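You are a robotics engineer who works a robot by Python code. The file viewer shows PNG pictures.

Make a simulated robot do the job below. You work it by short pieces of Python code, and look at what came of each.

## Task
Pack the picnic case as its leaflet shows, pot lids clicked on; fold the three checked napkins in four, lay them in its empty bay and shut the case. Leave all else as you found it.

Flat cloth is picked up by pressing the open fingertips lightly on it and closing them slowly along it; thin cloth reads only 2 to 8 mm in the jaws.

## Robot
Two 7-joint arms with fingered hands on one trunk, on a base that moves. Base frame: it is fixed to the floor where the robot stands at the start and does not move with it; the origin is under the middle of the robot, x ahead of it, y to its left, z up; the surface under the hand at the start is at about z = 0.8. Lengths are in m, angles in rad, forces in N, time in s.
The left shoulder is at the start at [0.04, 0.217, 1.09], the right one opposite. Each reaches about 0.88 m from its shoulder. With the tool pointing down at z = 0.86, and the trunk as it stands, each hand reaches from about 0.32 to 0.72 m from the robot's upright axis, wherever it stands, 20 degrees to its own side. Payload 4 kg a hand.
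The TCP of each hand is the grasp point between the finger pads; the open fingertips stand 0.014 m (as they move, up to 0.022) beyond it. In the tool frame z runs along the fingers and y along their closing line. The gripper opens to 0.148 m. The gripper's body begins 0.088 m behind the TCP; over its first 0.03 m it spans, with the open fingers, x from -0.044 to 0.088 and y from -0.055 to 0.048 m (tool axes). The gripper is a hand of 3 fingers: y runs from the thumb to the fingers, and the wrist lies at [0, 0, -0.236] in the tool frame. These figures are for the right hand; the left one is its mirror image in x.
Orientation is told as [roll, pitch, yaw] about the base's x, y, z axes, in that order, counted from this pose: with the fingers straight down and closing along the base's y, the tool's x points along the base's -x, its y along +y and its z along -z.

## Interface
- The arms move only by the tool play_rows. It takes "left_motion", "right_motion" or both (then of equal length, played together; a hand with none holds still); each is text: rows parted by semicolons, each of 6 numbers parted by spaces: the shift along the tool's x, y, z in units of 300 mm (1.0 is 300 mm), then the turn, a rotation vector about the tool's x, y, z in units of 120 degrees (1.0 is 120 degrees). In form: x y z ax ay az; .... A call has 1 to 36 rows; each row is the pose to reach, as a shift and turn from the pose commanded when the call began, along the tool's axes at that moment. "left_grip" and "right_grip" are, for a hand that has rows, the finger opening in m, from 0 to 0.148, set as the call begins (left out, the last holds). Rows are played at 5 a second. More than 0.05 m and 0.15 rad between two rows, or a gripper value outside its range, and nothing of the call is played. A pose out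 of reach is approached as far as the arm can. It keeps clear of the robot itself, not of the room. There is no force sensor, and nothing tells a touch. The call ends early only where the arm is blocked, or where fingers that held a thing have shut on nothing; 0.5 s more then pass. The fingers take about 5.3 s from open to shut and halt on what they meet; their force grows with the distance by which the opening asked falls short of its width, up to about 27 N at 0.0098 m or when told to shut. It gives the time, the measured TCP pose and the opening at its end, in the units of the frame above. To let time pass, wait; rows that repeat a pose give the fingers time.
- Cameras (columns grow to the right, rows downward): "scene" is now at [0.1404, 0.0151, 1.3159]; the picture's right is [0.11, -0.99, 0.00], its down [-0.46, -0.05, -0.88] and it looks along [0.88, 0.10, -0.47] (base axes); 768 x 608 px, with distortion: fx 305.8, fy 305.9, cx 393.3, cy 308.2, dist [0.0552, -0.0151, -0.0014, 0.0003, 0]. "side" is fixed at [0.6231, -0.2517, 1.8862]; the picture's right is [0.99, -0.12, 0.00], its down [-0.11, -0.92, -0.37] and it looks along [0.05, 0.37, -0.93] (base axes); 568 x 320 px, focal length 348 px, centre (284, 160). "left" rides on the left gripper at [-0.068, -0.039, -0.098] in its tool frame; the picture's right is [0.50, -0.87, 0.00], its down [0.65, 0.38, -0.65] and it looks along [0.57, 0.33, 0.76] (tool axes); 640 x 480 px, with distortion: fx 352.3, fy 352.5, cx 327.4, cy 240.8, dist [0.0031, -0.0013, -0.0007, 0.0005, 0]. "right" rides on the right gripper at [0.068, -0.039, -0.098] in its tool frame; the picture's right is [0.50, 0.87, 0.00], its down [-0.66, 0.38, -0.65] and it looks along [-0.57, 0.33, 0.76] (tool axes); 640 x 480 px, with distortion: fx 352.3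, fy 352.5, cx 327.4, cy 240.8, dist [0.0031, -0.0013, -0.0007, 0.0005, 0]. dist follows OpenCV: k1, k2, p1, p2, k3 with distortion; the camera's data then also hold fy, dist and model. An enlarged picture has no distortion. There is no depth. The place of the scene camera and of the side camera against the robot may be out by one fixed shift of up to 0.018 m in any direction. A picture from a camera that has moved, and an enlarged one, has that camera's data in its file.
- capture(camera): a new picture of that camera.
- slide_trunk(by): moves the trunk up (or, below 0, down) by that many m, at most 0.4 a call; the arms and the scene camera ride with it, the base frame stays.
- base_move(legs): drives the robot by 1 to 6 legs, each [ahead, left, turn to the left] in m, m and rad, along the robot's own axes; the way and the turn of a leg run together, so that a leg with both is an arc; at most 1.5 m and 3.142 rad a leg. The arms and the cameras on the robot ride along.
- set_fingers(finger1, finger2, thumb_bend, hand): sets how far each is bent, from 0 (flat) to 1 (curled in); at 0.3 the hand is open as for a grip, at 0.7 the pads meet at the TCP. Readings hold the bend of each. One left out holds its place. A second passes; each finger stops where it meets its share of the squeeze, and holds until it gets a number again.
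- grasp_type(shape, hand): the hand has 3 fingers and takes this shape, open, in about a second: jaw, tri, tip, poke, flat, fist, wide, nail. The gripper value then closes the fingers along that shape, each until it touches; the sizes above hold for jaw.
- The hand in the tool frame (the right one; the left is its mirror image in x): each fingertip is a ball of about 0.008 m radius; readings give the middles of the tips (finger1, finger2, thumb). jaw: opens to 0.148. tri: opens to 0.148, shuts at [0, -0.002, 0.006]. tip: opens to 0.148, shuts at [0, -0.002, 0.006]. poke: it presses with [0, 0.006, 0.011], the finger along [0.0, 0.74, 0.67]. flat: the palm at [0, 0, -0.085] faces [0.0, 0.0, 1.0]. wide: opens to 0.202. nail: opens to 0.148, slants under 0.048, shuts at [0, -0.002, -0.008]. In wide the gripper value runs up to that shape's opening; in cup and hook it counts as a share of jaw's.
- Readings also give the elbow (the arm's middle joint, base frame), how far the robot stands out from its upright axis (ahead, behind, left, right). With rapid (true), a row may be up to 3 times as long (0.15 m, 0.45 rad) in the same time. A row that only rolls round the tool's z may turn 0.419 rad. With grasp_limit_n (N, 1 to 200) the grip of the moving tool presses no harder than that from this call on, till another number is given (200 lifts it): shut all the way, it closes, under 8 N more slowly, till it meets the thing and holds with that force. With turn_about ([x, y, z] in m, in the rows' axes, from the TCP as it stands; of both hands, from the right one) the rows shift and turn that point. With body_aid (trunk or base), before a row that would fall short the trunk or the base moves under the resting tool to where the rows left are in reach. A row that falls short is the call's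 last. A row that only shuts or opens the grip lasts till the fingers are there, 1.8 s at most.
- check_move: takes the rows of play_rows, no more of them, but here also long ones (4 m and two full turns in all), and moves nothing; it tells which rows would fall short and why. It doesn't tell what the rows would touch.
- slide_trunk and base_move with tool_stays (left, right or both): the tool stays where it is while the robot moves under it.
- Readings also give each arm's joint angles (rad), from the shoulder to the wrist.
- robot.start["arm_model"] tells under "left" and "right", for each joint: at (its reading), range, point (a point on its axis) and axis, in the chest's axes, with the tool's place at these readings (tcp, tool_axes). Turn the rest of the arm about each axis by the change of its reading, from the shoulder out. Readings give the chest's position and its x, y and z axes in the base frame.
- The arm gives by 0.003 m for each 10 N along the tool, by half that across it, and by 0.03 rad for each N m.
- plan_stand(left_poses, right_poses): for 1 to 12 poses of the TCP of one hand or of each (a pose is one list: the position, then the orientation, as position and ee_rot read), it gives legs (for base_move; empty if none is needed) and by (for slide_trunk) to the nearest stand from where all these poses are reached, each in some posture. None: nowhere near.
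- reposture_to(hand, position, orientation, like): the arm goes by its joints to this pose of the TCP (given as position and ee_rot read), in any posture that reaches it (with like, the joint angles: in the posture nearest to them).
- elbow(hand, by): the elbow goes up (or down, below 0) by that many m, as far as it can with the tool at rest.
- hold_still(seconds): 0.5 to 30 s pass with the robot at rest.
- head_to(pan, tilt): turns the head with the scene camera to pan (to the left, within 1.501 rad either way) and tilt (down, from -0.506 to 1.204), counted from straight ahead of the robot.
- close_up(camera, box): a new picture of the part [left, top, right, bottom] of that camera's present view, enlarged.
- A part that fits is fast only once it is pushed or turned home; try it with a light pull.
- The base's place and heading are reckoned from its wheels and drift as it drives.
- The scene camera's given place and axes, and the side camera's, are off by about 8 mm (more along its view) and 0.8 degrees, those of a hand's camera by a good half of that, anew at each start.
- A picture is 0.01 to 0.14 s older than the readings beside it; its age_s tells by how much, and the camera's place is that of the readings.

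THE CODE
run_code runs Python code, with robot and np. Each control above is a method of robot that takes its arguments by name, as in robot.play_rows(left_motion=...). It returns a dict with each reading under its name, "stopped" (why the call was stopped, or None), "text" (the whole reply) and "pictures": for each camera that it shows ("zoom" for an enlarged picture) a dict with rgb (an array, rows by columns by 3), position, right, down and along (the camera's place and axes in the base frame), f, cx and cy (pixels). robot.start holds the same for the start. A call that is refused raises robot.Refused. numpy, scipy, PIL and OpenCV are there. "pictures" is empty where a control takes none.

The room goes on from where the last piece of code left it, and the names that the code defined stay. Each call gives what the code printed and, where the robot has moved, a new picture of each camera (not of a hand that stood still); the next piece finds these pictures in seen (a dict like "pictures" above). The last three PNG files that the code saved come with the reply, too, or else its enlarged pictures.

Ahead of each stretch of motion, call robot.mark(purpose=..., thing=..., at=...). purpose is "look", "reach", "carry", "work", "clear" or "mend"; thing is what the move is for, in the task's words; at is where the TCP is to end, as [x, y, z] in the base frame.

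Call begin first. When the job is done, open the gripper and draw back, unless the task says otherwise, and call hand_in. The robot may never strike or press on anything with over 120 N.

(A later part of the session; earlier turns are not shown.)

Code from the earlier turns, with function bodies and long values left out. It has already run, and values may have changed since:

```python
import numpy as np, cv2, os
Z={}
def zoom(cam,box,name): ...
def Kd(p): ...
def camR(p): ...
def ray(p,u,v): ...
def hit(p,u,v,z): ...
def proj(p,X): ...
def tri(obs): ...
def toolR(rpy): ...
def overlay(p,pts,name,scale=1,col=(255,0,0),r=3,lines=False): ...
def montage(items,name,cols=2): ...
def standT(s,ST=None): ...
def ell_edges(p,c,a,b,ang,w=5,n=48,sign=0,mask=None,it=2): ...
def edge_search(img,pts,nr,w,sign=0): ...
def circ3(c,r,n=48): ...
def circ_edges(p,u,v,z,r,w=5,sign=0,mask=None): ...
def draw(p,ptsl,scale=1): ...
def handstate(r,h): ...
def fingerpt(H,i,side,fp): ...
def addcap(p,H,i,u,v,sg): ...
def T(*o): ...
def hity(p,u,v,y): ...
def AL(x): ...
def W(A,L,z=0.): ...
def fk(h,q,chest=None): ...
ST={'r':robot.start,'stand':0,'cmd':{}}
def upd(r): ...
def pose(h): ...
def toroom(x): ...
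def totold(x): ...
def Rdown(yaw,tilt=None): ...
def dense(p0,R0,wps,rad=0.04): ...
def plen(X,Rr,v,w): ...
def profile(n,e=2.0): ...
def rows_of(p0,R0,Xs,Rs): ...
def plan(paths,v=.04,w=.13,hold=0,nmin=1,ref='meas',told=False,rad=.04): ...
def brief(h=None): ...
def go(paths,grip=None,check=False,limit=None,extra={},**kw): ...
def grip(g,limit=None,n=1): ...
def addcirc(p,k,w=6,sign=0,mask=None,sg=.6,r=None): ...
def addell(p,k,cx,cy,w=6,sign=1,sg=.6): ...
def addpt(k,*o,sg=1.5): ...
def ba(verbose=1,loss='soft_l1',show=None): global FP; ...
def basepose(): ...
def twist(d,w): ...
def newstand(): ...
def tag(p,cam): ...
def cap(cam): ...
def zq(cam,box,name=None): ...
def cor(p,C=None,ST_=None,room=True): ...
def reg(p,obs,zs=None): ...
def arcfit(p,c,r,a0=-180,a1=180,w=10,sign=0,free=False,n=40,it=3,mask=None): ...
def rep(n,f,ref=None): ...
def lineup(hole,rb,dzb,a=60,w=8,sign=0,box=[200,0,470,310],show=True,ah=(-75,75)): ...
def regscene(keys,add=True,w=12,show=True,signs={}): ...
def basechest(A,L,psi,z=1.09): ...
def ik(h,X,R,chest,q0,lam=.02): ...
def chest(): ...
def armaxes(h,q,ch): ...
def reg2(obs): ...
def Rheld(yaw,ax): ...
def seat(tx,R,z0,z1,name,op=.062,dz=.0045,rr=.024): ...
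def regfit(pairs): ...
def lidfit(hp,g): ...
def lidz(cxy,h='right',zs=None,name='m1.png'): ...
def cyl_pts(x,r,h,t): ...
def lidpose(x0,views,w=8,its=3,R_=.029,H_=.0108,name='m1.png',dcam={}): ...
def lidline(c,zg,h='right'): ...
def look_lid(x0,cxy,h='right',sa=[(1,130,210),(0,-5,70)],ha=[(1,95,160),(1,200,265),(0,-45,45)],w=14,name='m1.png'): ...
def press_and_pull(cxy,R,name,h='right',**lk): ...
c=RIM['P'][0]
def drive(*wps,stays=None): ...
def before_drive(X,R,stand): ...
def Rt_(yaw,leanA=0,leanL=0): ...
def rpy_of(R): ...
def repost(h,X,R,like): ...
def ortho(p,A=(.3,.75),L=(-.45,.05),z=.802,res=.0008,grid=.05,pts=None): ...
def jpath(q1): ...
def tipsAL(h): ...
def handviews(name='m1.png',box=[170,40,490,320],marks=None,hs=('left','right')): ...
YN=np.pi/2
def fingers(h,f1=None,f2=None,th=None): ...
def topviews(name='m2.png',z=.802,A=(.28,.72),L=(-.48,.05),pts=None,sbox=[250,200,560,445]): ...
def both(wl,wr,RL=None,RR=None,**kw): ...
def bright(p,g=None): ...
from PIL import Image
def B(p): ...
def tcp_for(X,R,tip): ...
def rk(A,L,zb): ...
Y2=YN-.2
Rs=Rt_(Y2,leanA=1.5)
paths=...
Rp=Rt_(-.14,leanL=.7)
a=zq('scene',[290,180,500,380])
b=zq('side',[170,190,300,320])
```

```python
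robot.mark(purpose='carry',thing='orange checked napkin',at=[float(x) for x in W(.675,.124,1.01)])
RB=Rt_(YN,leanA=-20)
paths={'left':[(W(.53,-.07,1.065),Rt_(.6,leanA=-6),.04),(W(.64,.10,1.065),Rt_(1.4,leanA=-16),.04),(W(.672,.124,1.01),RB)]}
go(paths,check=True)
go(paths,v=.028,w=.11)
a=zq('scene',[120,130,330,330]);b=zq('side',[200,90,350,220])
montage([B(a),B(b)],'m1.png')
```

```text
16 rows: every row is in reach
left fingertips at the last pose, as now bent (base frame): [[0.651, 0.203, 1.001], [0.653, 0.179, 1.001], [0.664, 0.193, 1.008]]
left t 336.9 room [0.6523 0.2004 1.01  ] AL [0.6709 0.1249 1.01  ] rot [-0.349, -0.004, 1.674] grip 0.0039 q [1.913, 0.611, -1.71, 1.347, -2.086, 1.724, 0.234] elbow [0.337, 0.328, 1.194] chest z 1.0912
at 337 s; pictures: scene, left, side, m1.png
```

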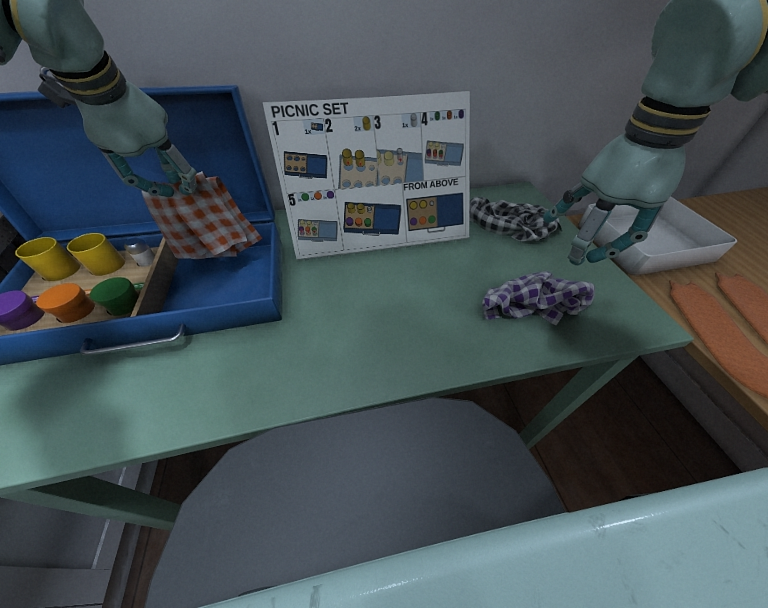

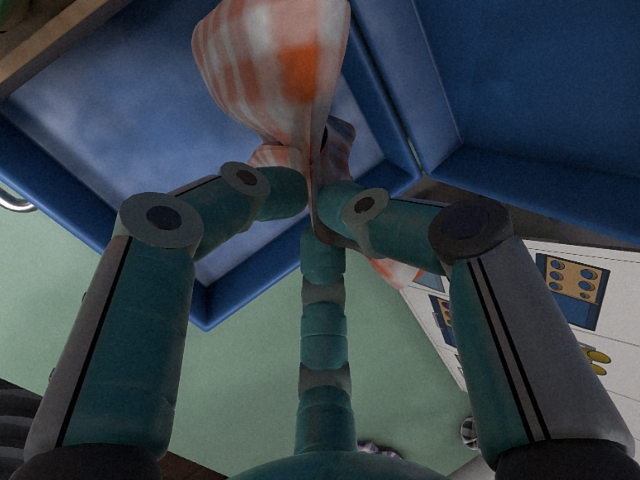

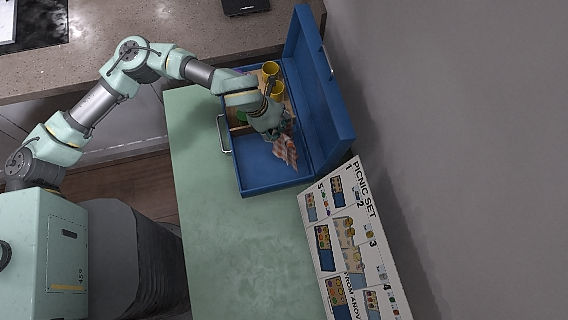

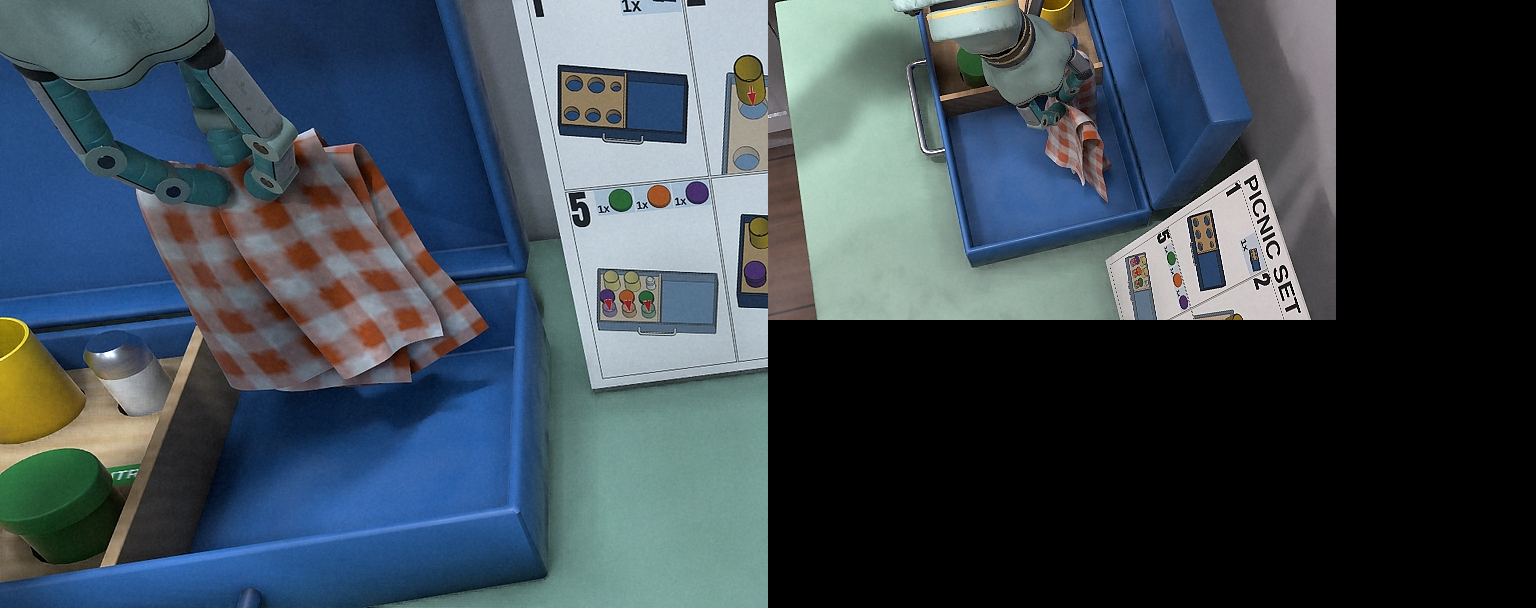

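```python
robot.mark(purpose='carry',thing='orange checked napkin',at=[float(x) for x in W(.58,.126,.853)])
RB2=Rt_(YN,leanA=-30)
paths={'left':[(W(.675,.127,.982),RB,.01),(W(.63,.127,.93),Rt_(YN,leanA=-25),.03),(W(.595,.127,.885),RB2,.02),(W(.58,.127,.854),RB2)]}
go(paths,v=.02,w=.1)
def bayviews(name='m1.png'):
    a=zq('scene',[130,190,310,350]);b=zq('side',[215,105,325,205]);Z['ba'],Z['bb']=a,b
    montage([B(a),ortho(b,(.5,.78),(-.01,.27),.815,res=.0005)],name)
bayviews()
```

```text
left t 340.1 room [0.5623 0.1924 0.8538] AL [0.5805 0.1271 0.8538] rot [-0.522, 0.003, 1.669] grip 0.0025 q [1.609, 0.878, -1.73, 2.023, -2.543, 1.494, 0.846] elbow [0.288, 0.401, 1.097] chest z 1.0912
at 340 s; pictures: scene, left, side, m1.png
```

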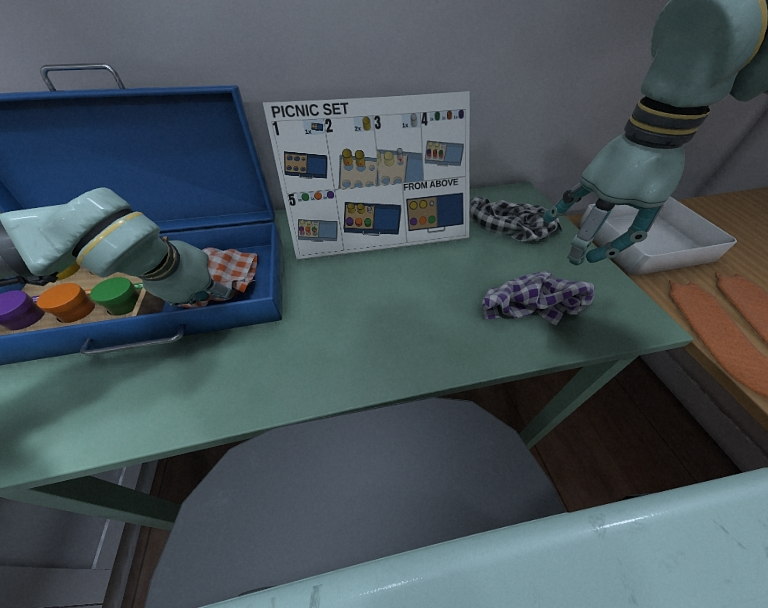

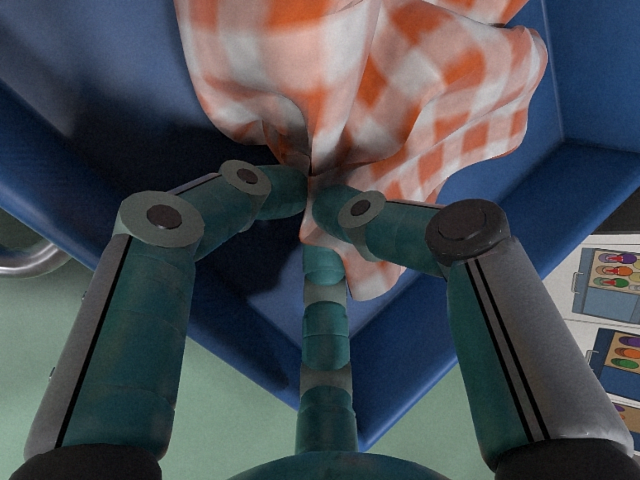

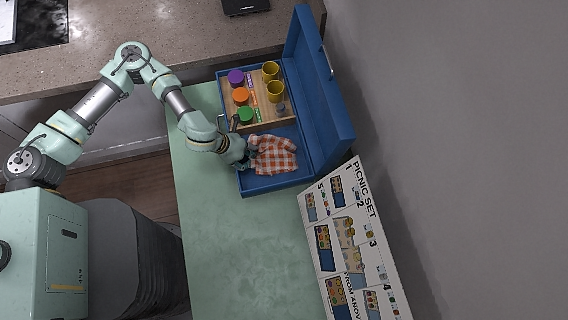

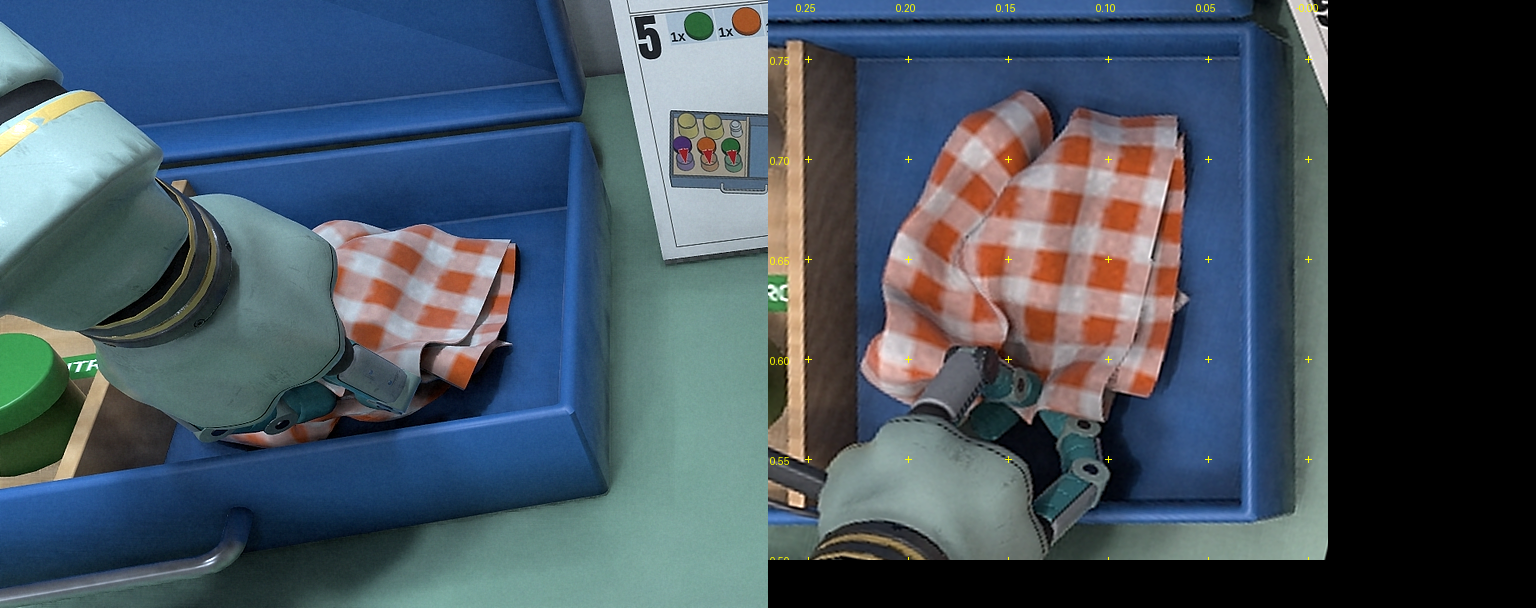

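```python
a=zq('scene',[170,235,275,320]);b=zq('side',[240,125,305,185]);l=cap('left')
montage([B(a),np.array(Image.fromarray(B(b)).resize((B(b).shape[1]*2,B(b).shape[0]*2),Image.LANCZOS))],'m1.png')
l=zq('left',[150,0,580,330]);Image.fromarray(B(l)).save('m2.png')
```

```text
at 340 s; pictures: m2.png
```

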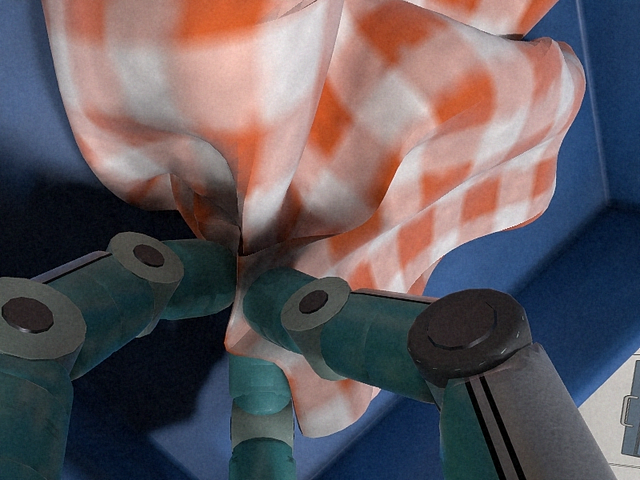

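```python
Image.fromarray(B(a)).save('z1.png');Image.fromarray(B(b)).resize((B(b).shape[1]*2,B(b).shape[0]*2),Image.LANCZOS).save('z2.png')
```

```text
at 340 s; pictures: z1.png, z2.png
```

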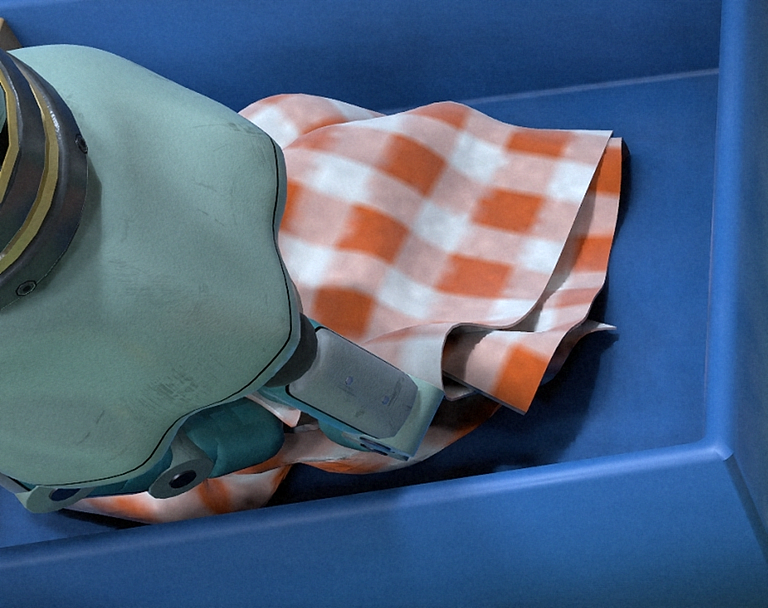

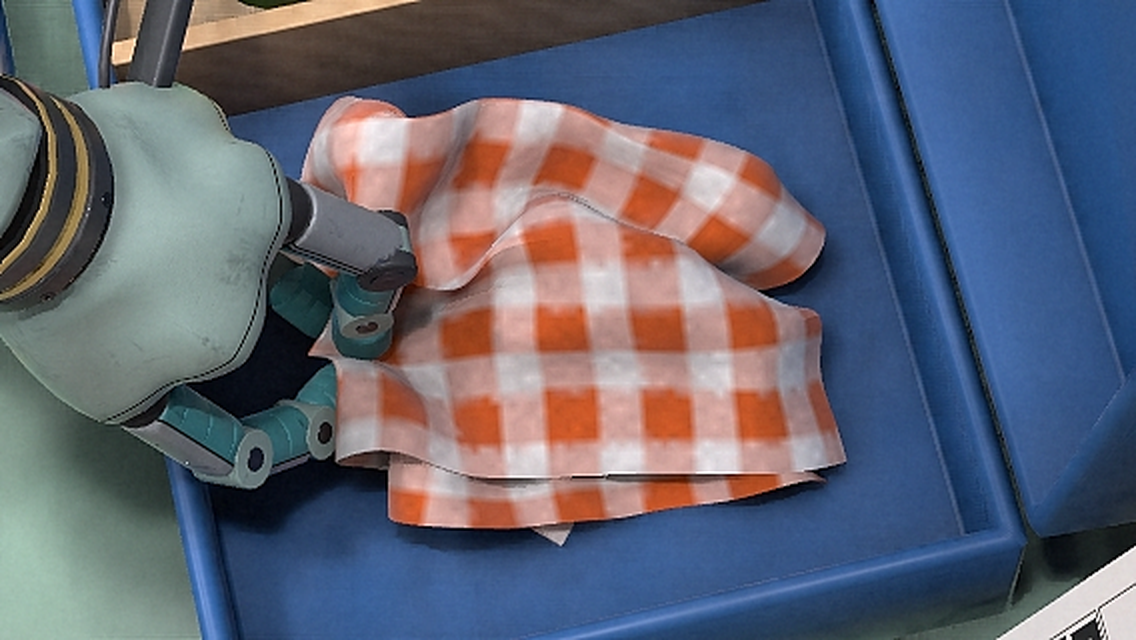

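```python
print('corner low',T((a,612,328),(b,562/2,546/2)))
print('corner up1',T((a,612,131),(b,845/2,465/2)))
print('corner up2',T((a,620,139),(b,823/2,478/2)))
print('crease inner',T((a,528,412),(b,390/2,520/2)))
for uv in [(330,470),(410,470),(490,415)]: print(uv,AL(hit(cor(a),*uv,.812)),AL(hit(cor(a),*uv,.825)))
r_=cap('right');print(proj(cor(r_),np.array([W(.64,.12,.84),W(.53,.02,.863),W(.75,.02,.863)])))
Image.fromarray(B(r_)).save('z1.png')
```

```text
corner low (array([0.6206, 0.1328, 0.8104]), [0.0009, 0.0009])
corner up1 (array([0.7102, 0.1482, 0.8118]), [0.0009, 0.0009])
corner up2 (array([0.7026, 0.1437, 0.8144]), [0.0008, 0.0008])
crease inner (array([0.5698, 0.1405, 0.8289]), [0.0006, 0.0006])
(330, 470) [0.5885 0.1339 0.812 ] [0.5751 0.1269 0.825 ]
(410, 470) [0.584  0.1125 0.812 ] [0.5707 0.106  0.825 ]
(490, 415) [0.6011 0.093  0.812 ] [0.5874 0.0872 0.825 ]
[[ -32.7497  378.3551]
 [  50.8876  382.732 ]
 [-181.1014  332.1924]]
at 340 s; pictures: z1.png
```

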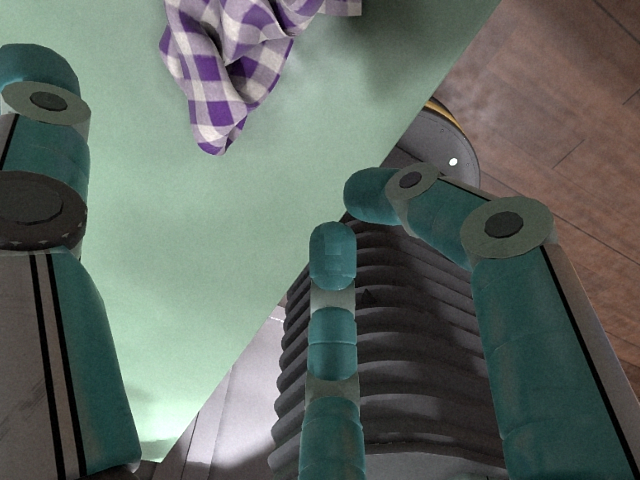

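```python
robot.mark(purpose='mend',thing='orange checked napkin',at=[float(x) for x in W(.605,-.03,.99)])
RC=Rt_(0,leanA=-10,leanL=8)
paths={'left':[(W(.62,.127,.95),Rt_(YN,leanA=-22),.03),(W(.63,.09,1.055),Rt_(1.1,leanA=-14),.04),(W(.605,-.03,1.05),Rt_(.1,leanA=-10,leanL=6),.03),(W(.605,-.03,.992),RC)]}
go(paths,check=True)
go(paths,v=.026,w=.11)
a=zq('scene',[200,150,400,340]);b=zq('side',[200,120,350,250])
montage([B(a),B(b)],'m1.png')
```

```text
18 rows: every row is in reach
left fingertips at the last pose, as now bent (base frame): [[0.62, 0.039, 0.988], [0.596, 0.037, 0.984], [0.608, 0.027, 0.99]]
left t 345.5 room [0.6037 0.0382 0.9919] AL [ 0.6041 -0.0307  0.9919] rot [-0.143, -0.176, 0.108] grip 0.0021 q [1.918, 0.419, -1.721, 1.447, -1.841, 1.665, -1.038] elbow [0.369, 0.266, 1.205] chest z 1.0911
at 347 s; pictures: scene, left, side, m1.png
```

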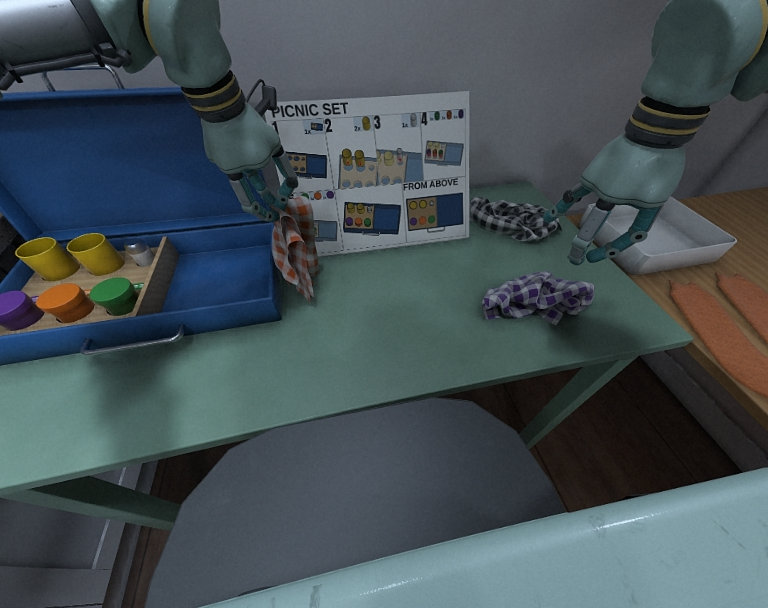

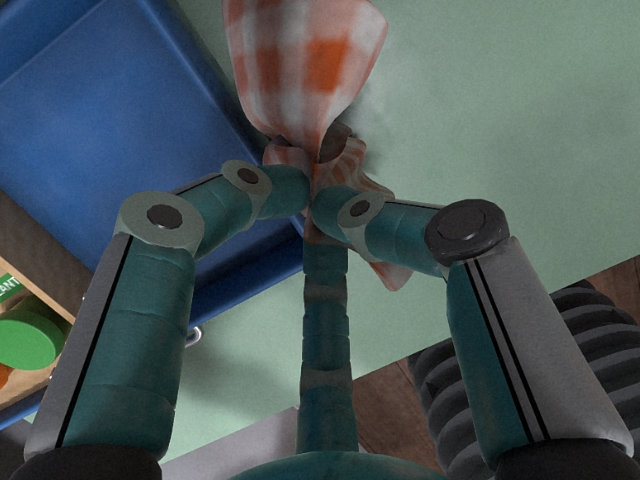

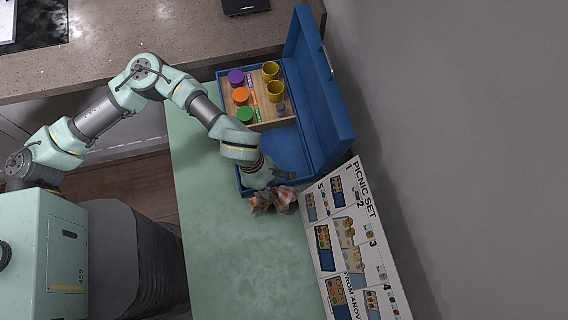

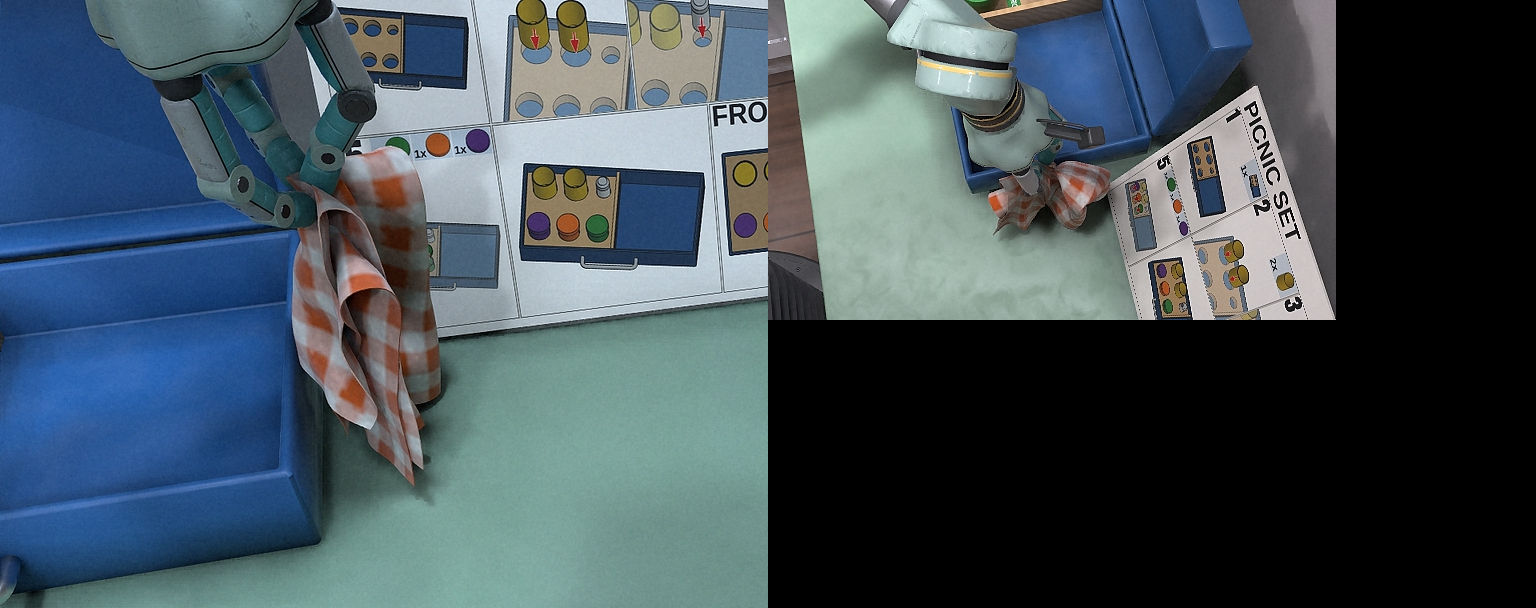

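```python
robot.mark(purpose='carry',thing='orange checked napkin',at=[float(x) for x in W(.638,.19,.87)])
RD=Rt_(0,leanA=-10,leanL=25)
paths={'left':[(W(.622,.035,.975),Rt_(0,leanA=-10,leanL=14),.02),(W(.636,.12,.925),Rt_(0,leanA=-10,leanL=22),.03),(W(.638,.185,.88),RD)]}
go(paths,check=True)
go(paths,v=.018,w=.1)
bayviews()
```

```text
9 rows: every row is in reach
left fingertips at the last pose, as now bent (base frame): [[0.633, 0.255, 0.874], [0.608, 0.252, 0.87], [0.62, 0.245, 0.879]]
left t 351.0 room [0.6128 0.2574 0.8807] AL [0.6381 0.186  0.8807] rot [-0.438, -0.171, 0.14] grip 0.0018 q [1.602, 0.869, -1.621, 1.253, -1.616, 1.447, -1.642] elbow [0.291, 0.399, 1.099] chest z 1.0911
at 351 s; pictures: scene, left, side, m1.png
```

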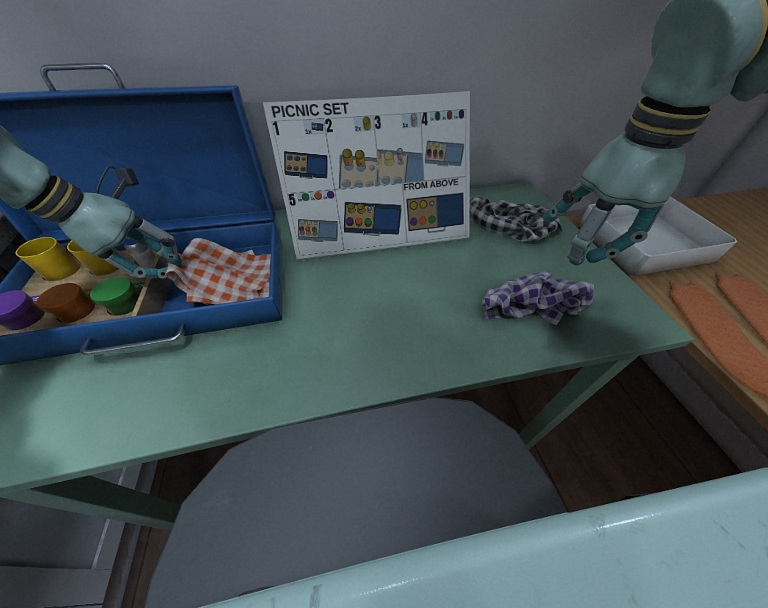

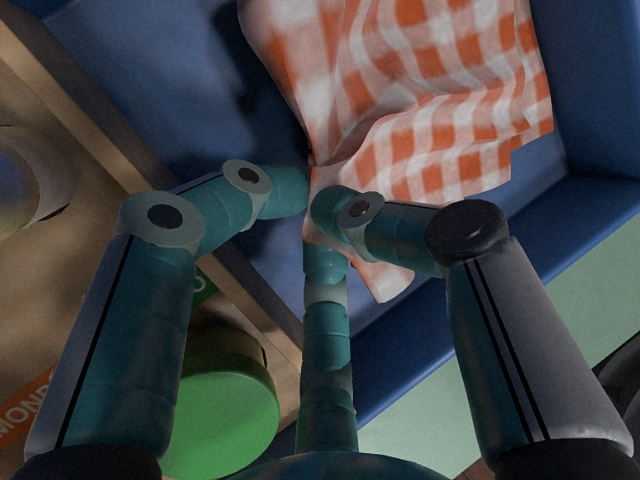

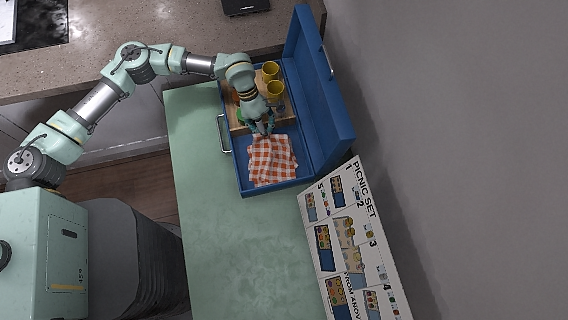

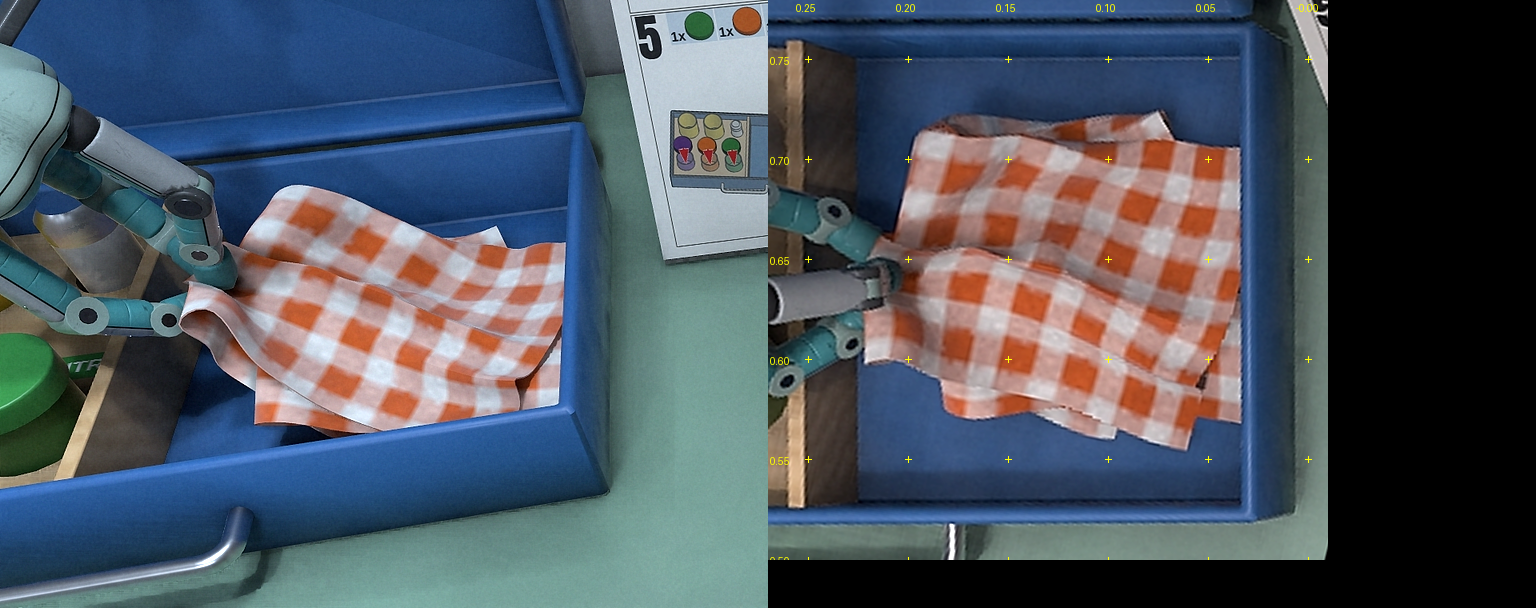

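```python
go({'left':[(W(.64,.192,.863),RD)]},v=.012)
robot.mark(purpose='clear',thing='orange checked napkin',at=[float(x) for x in W(.55,.15,1.0)])
fingers('left',th=.50)
go({'left':[(W(.636,.198,.90),RD,.015),(W(.58,.19,.98),Rt_(.2,leanA=-10,leanL=15),.04),(W(.48,.12,1.02),Rt_(.8,leanA=-5,leanL=5))]},v=.03,w=.12)
bayviews()
```

```text
left t 352.3 room [0.6139 0.2638 0.863 ] AL [0.6399 0.1922 0.863 ] rot [-0.438, -0.169, 0.131] grip 0.0018 q [1.567, 0.864, -1.62, 1.22, -1.607, 1.428, -1.682] elbow [0.292, 0.398, 1.09] chest z 1.0911
left t 353.8 bend [0.67, 0.67, 0.58] tips [[-0.0122, 0.0067, 0.0058], [0.0113, 0.0067, 0.0062], [-0.0001, -0.0301, 0.0062]] w 0.0246 z 0.8622
left t 356.9 room [0.463  0.1728 1.0203] AL [0.4797 0.119  1.0203] rot [-0.122, -0.002, 0.897] grip 0.0386 q [2.023, 0.867, -1.648, 1.909, -1.888, 1.962, -0.337] elbow [0.267, 0.396, 1.203] chest z 1.0911
at 357 s; pictures: scene, left, side, m1.png
```

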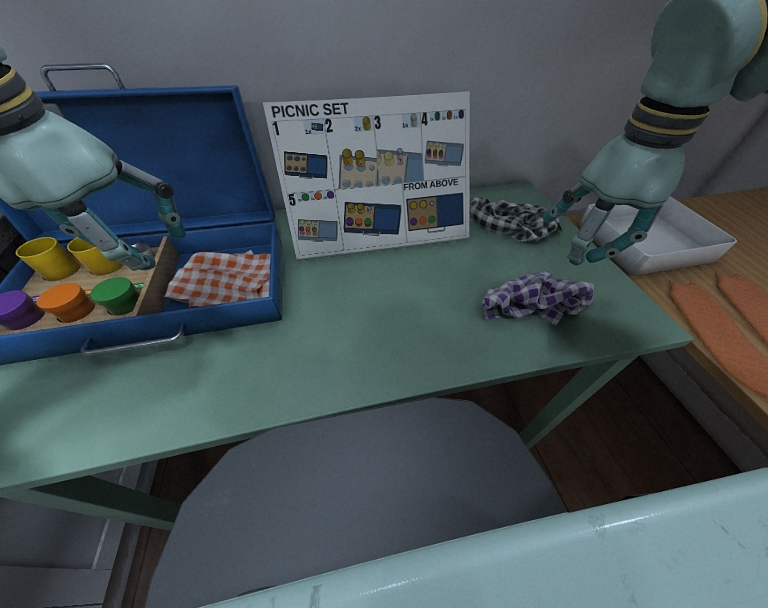

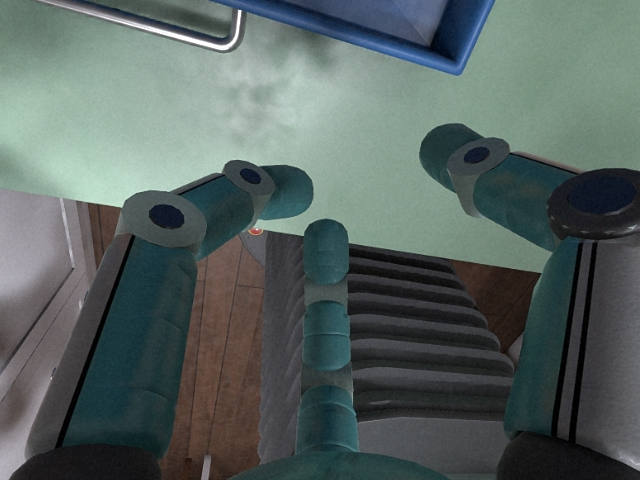

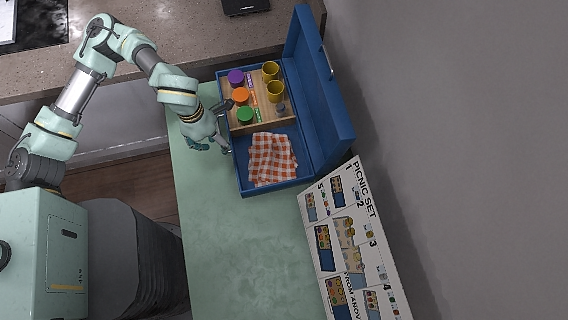

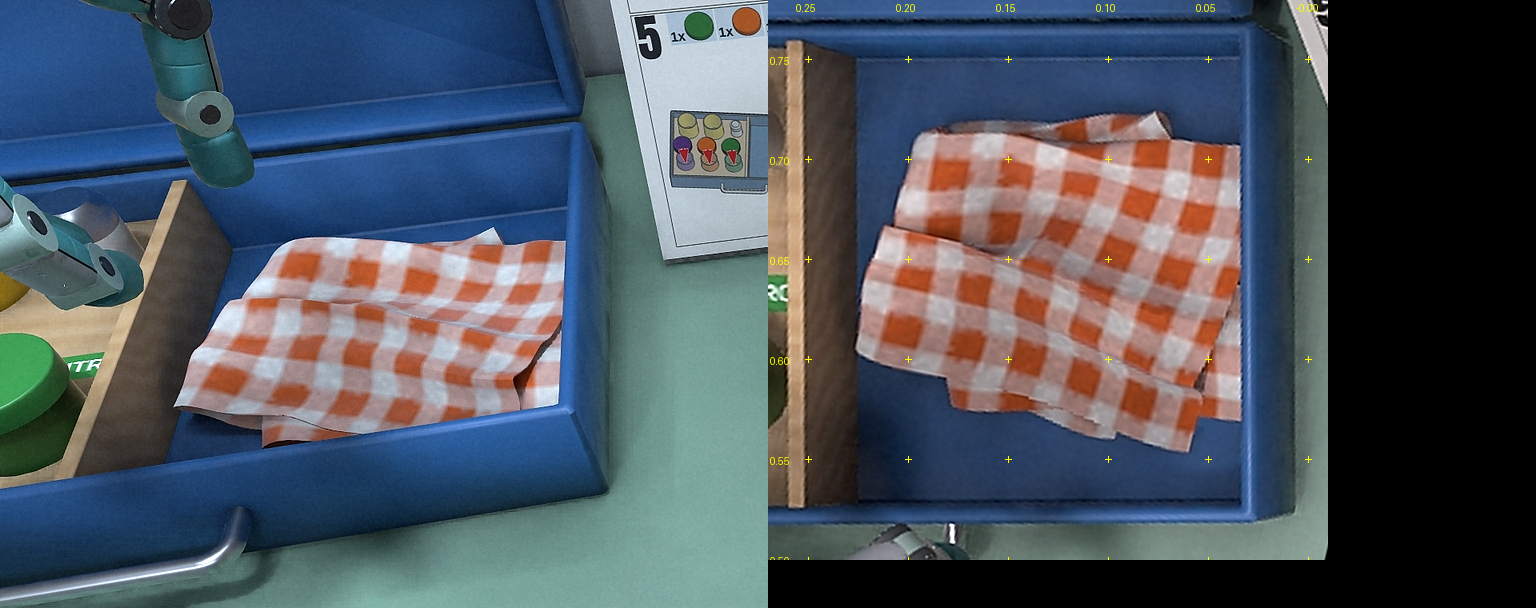

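```python
for h in ['left','right']: print(h,AL(pose(h)[0]),ST['r'][h+'_bend'])
a=zq('scene',[155,235,285,320]);b=zq('side',[235,120,310,195])
Image.fromarray(B(a)).save('z1.png')
Image.fromarray(ortho(b,(.52,.76),(0,.24),.815,res=.0003)).save('z2.png')
c=zq('scene',[465,255,610,340]);Image.fromarray(B(c)).save('z3.png')
```

```text
left [0.4844 0.1124 1.0203] [0.67, 0.67, 0.5]
right [ 0.3961 -0.4646  0.9883] [0.67, 0.67, 0.3]
Traceback (most recent call last):
  File "code119", line 4, in <module>
    Image.fromarray(ortho(b,(.52,.76),(0,.24),.815,res=.0003)).save('z2.png')
    ~~~~~~~~~~~~~~~^^^^^^^^^^^^^^^^^^^^^^^^^^^^^^^^^^^^^^^^^^^
TypeError: a bytes-like object is required, not 'Image'
at 357 s; pictures: z1.png
```

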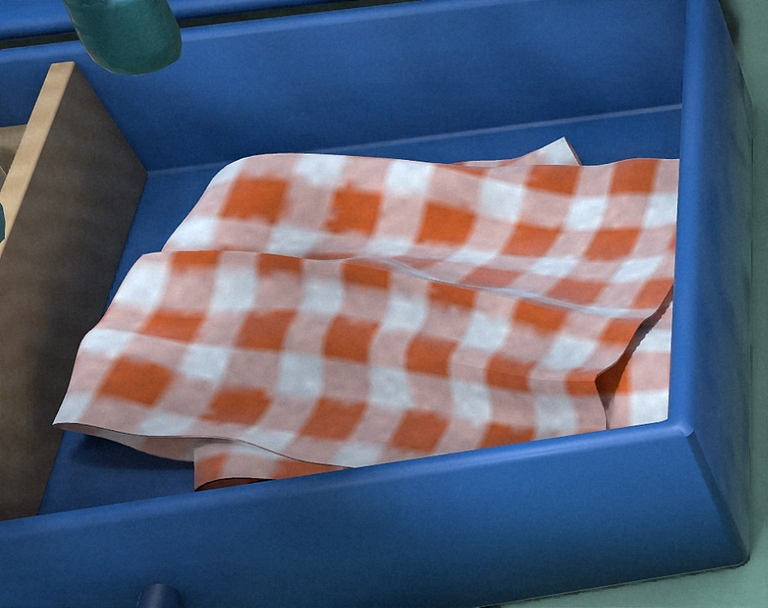

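```python
import time
ortho(b,(.52,.76),(0,.24),.815,res=.0003).save('z2.png')
c=zq('scene',[465,255,610,340]);Image.fromarray(B(c)).save('z3.png')
d=zq('right',[120,0,400,200]);Image.fromarray(B(d)).save('z1.png')
```

```text
at 357 s; pictures: z2.png, z3.png, z1.png
```

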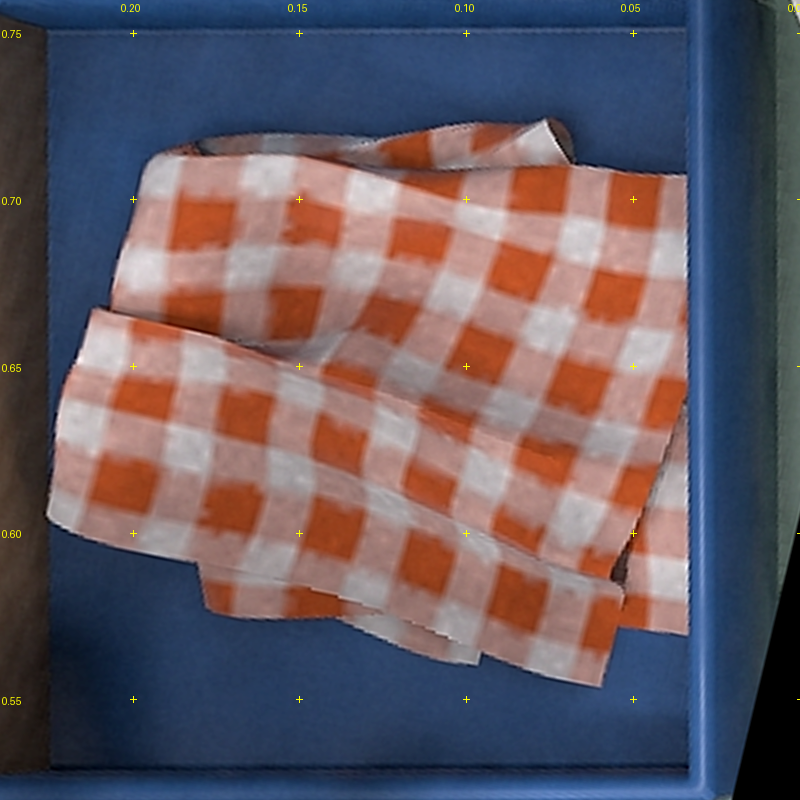

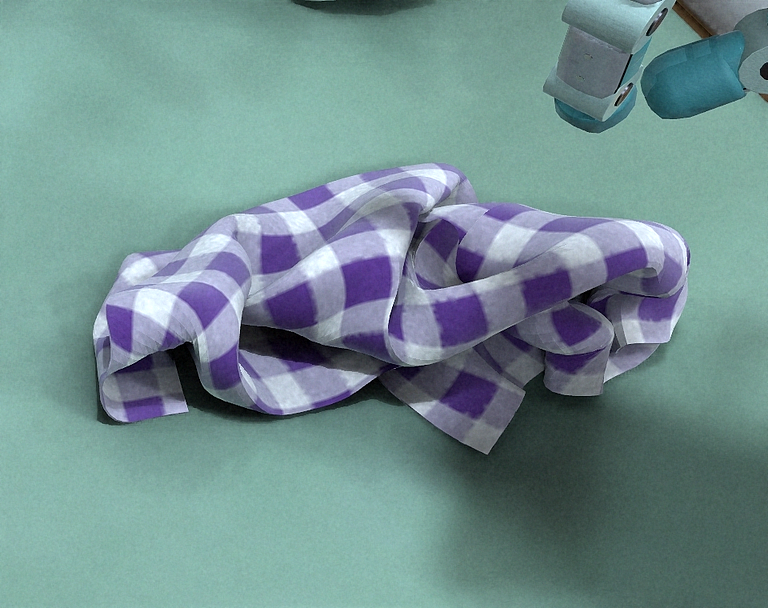

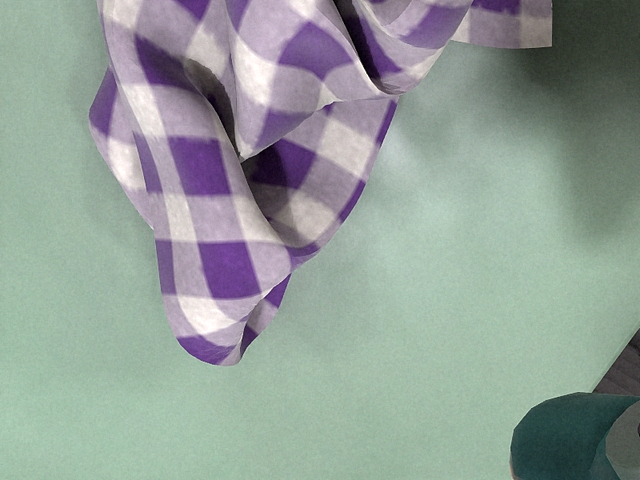

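```python
yawt=-.6; dth=np.array([np.sin(yawt),-np.cos(yawt)])
Rq=Rt_(yawt,leanA=18*dth[0],leanL=18*dth[1])
tipt=np.array([0,-.066,.0065])
X=tcp_for(W(.566,.105,.86),Rq,tipt);print(AL(X))
robot.mark(purpose='mend',thing='orange checked napkin',at=[float(x) for x in X])
paths={'left':[(W(.56,.145,.98),Rt_(0,leanA=-8,leanL=-5),.04),(X+[0,0,.03],Rq,.02),(X,Rq)]}
go(paths,check=True)
fingers('left',th=.40)
go(paths,v=.025,w=.12)
print(tipsAL('left'))
p=zq('left',[330,0,640,232]);t=tipsAL('left')[2]
draw(p,[proj(cor(p),circ3(W(t[0],t[1],.81),.004,12))]).save('z1.png') if hasattr(draw(p,[]),'save') else Image.fromarray(draw(p,[proj(cor(p),circ3(W(t[0],t[1],.81),.004,12))])).save('z1.png')
ortho(cap('left'),(.52,.72),(0,.2),.811,res=.0003).save('z2.png')
```

```text
[0.6003 0.1551 0.8866]
15 rows: every row is in reach
left fingertips at the last pose, as now bent (base frame): [[0.6, 0.216, 0.883], [0.578, 0.228, 0.883], [0.565, 0.179, 0.867]]
left t 357.7 bend [0.67, 0.67, 0.41] tips [[-0.0122, 0.0067, 0.0058], [0.0113, 0.0067, 0.0062], [-0.0009, -0.0638, 0.0058]] w 0.0575 z 1.0201
left t 361.4 room [0.5784 0.2232 0.8865] AL [0.6001 0.156  0.8865] rot [0.316, 0.005, -0.501] grip 0.058 q [1.902, 0.604, -2.044, 1.602, -2.114, 1.684, -1.695] elbow [0.341, 0.328, 1.182] chest z 1.0911
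[[0.6147 0.1559 0.883 ]
 [0.5954 0.1692 0.8827]
 [0.5662 0.1067 0.8605]]
at 361 s; pictures: scene, left, side, z1.png, z2.png
```

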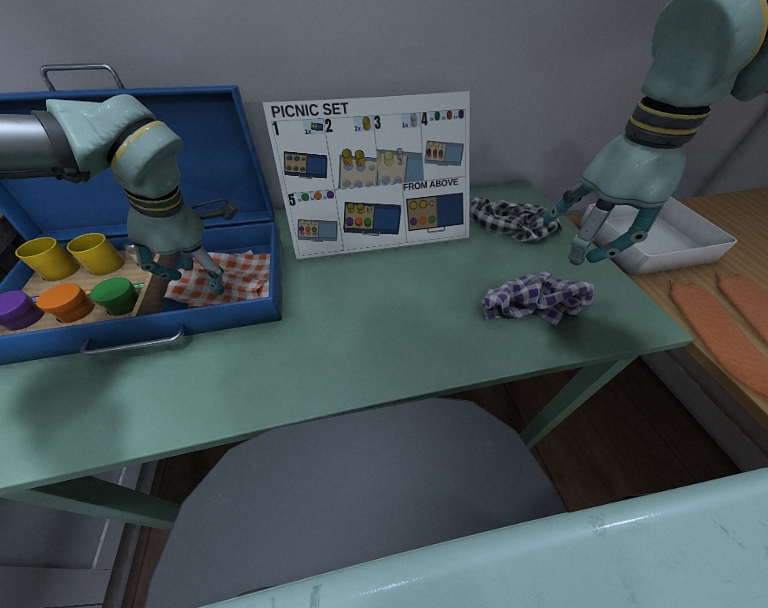

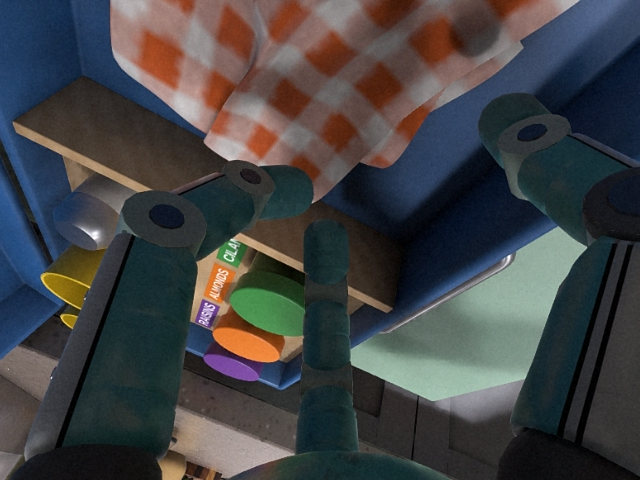

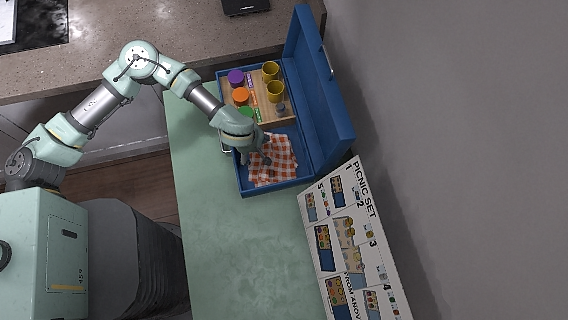

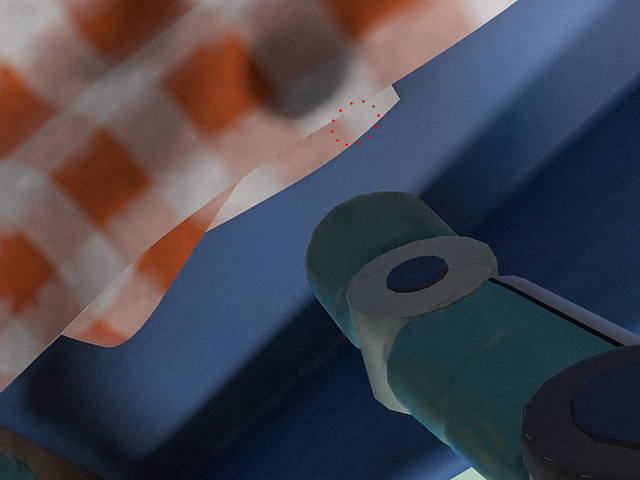

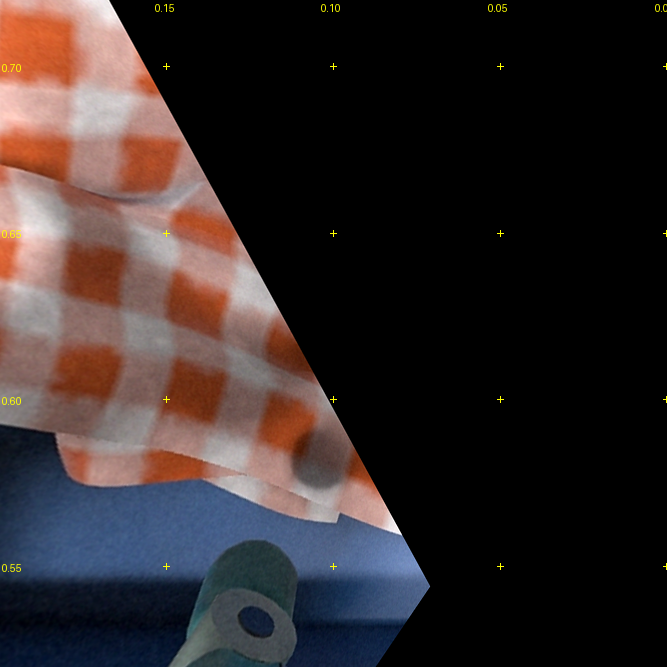

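```python
tipt=np.array([-.0009,-.0638,.0058])
f=lambda A,L,z: tcp_for(W(A,L,z),Rq,tipt)
go({'left':[(f(.5685,.104,.8165),Rq)]},v=.012);print(tipsAL('left'))
go({'left':[(f(.569,.068,.8165),Rq)]},v=.008);print(tipsAL('left'))
bayviews()
```

```text
left t 363.2 room [0.5797 0.2197 0.8429] AL [0.6009 0.1524 0.8429] rot [0.316, 0.0, -0.501] grip 0.0574 q [1.815, 0.597, -2.046, 1.6, -2.157, 1.616, -1.623] elbow [0.349, 0.327, 1.155] chest z 1.0912
[[0.6156 0.1522 0.8395]
 [0.5963 0.1656 0.8391]
 [0.5669 0.1033 0.8164]]
left t 365.0 room [0.5848 0.1862 0.8418] AL [0.6022 0.1185 0.8418] rot [0.311, 0.002, -0.503] grip 0.0553 q [1.803, 0.524, -2.03, 1.578, -2.145, 1.632, -1.585] elbow [0.364, 0.304, 1.155] chest z 1.0912
[[0.6169 0.1183 0.8383]
 [0.5976 0.1317 0.838 ]
 [0.5695 0.071  0.8176]]
at 365 s; pictures: scene, left, side, m1.png
```

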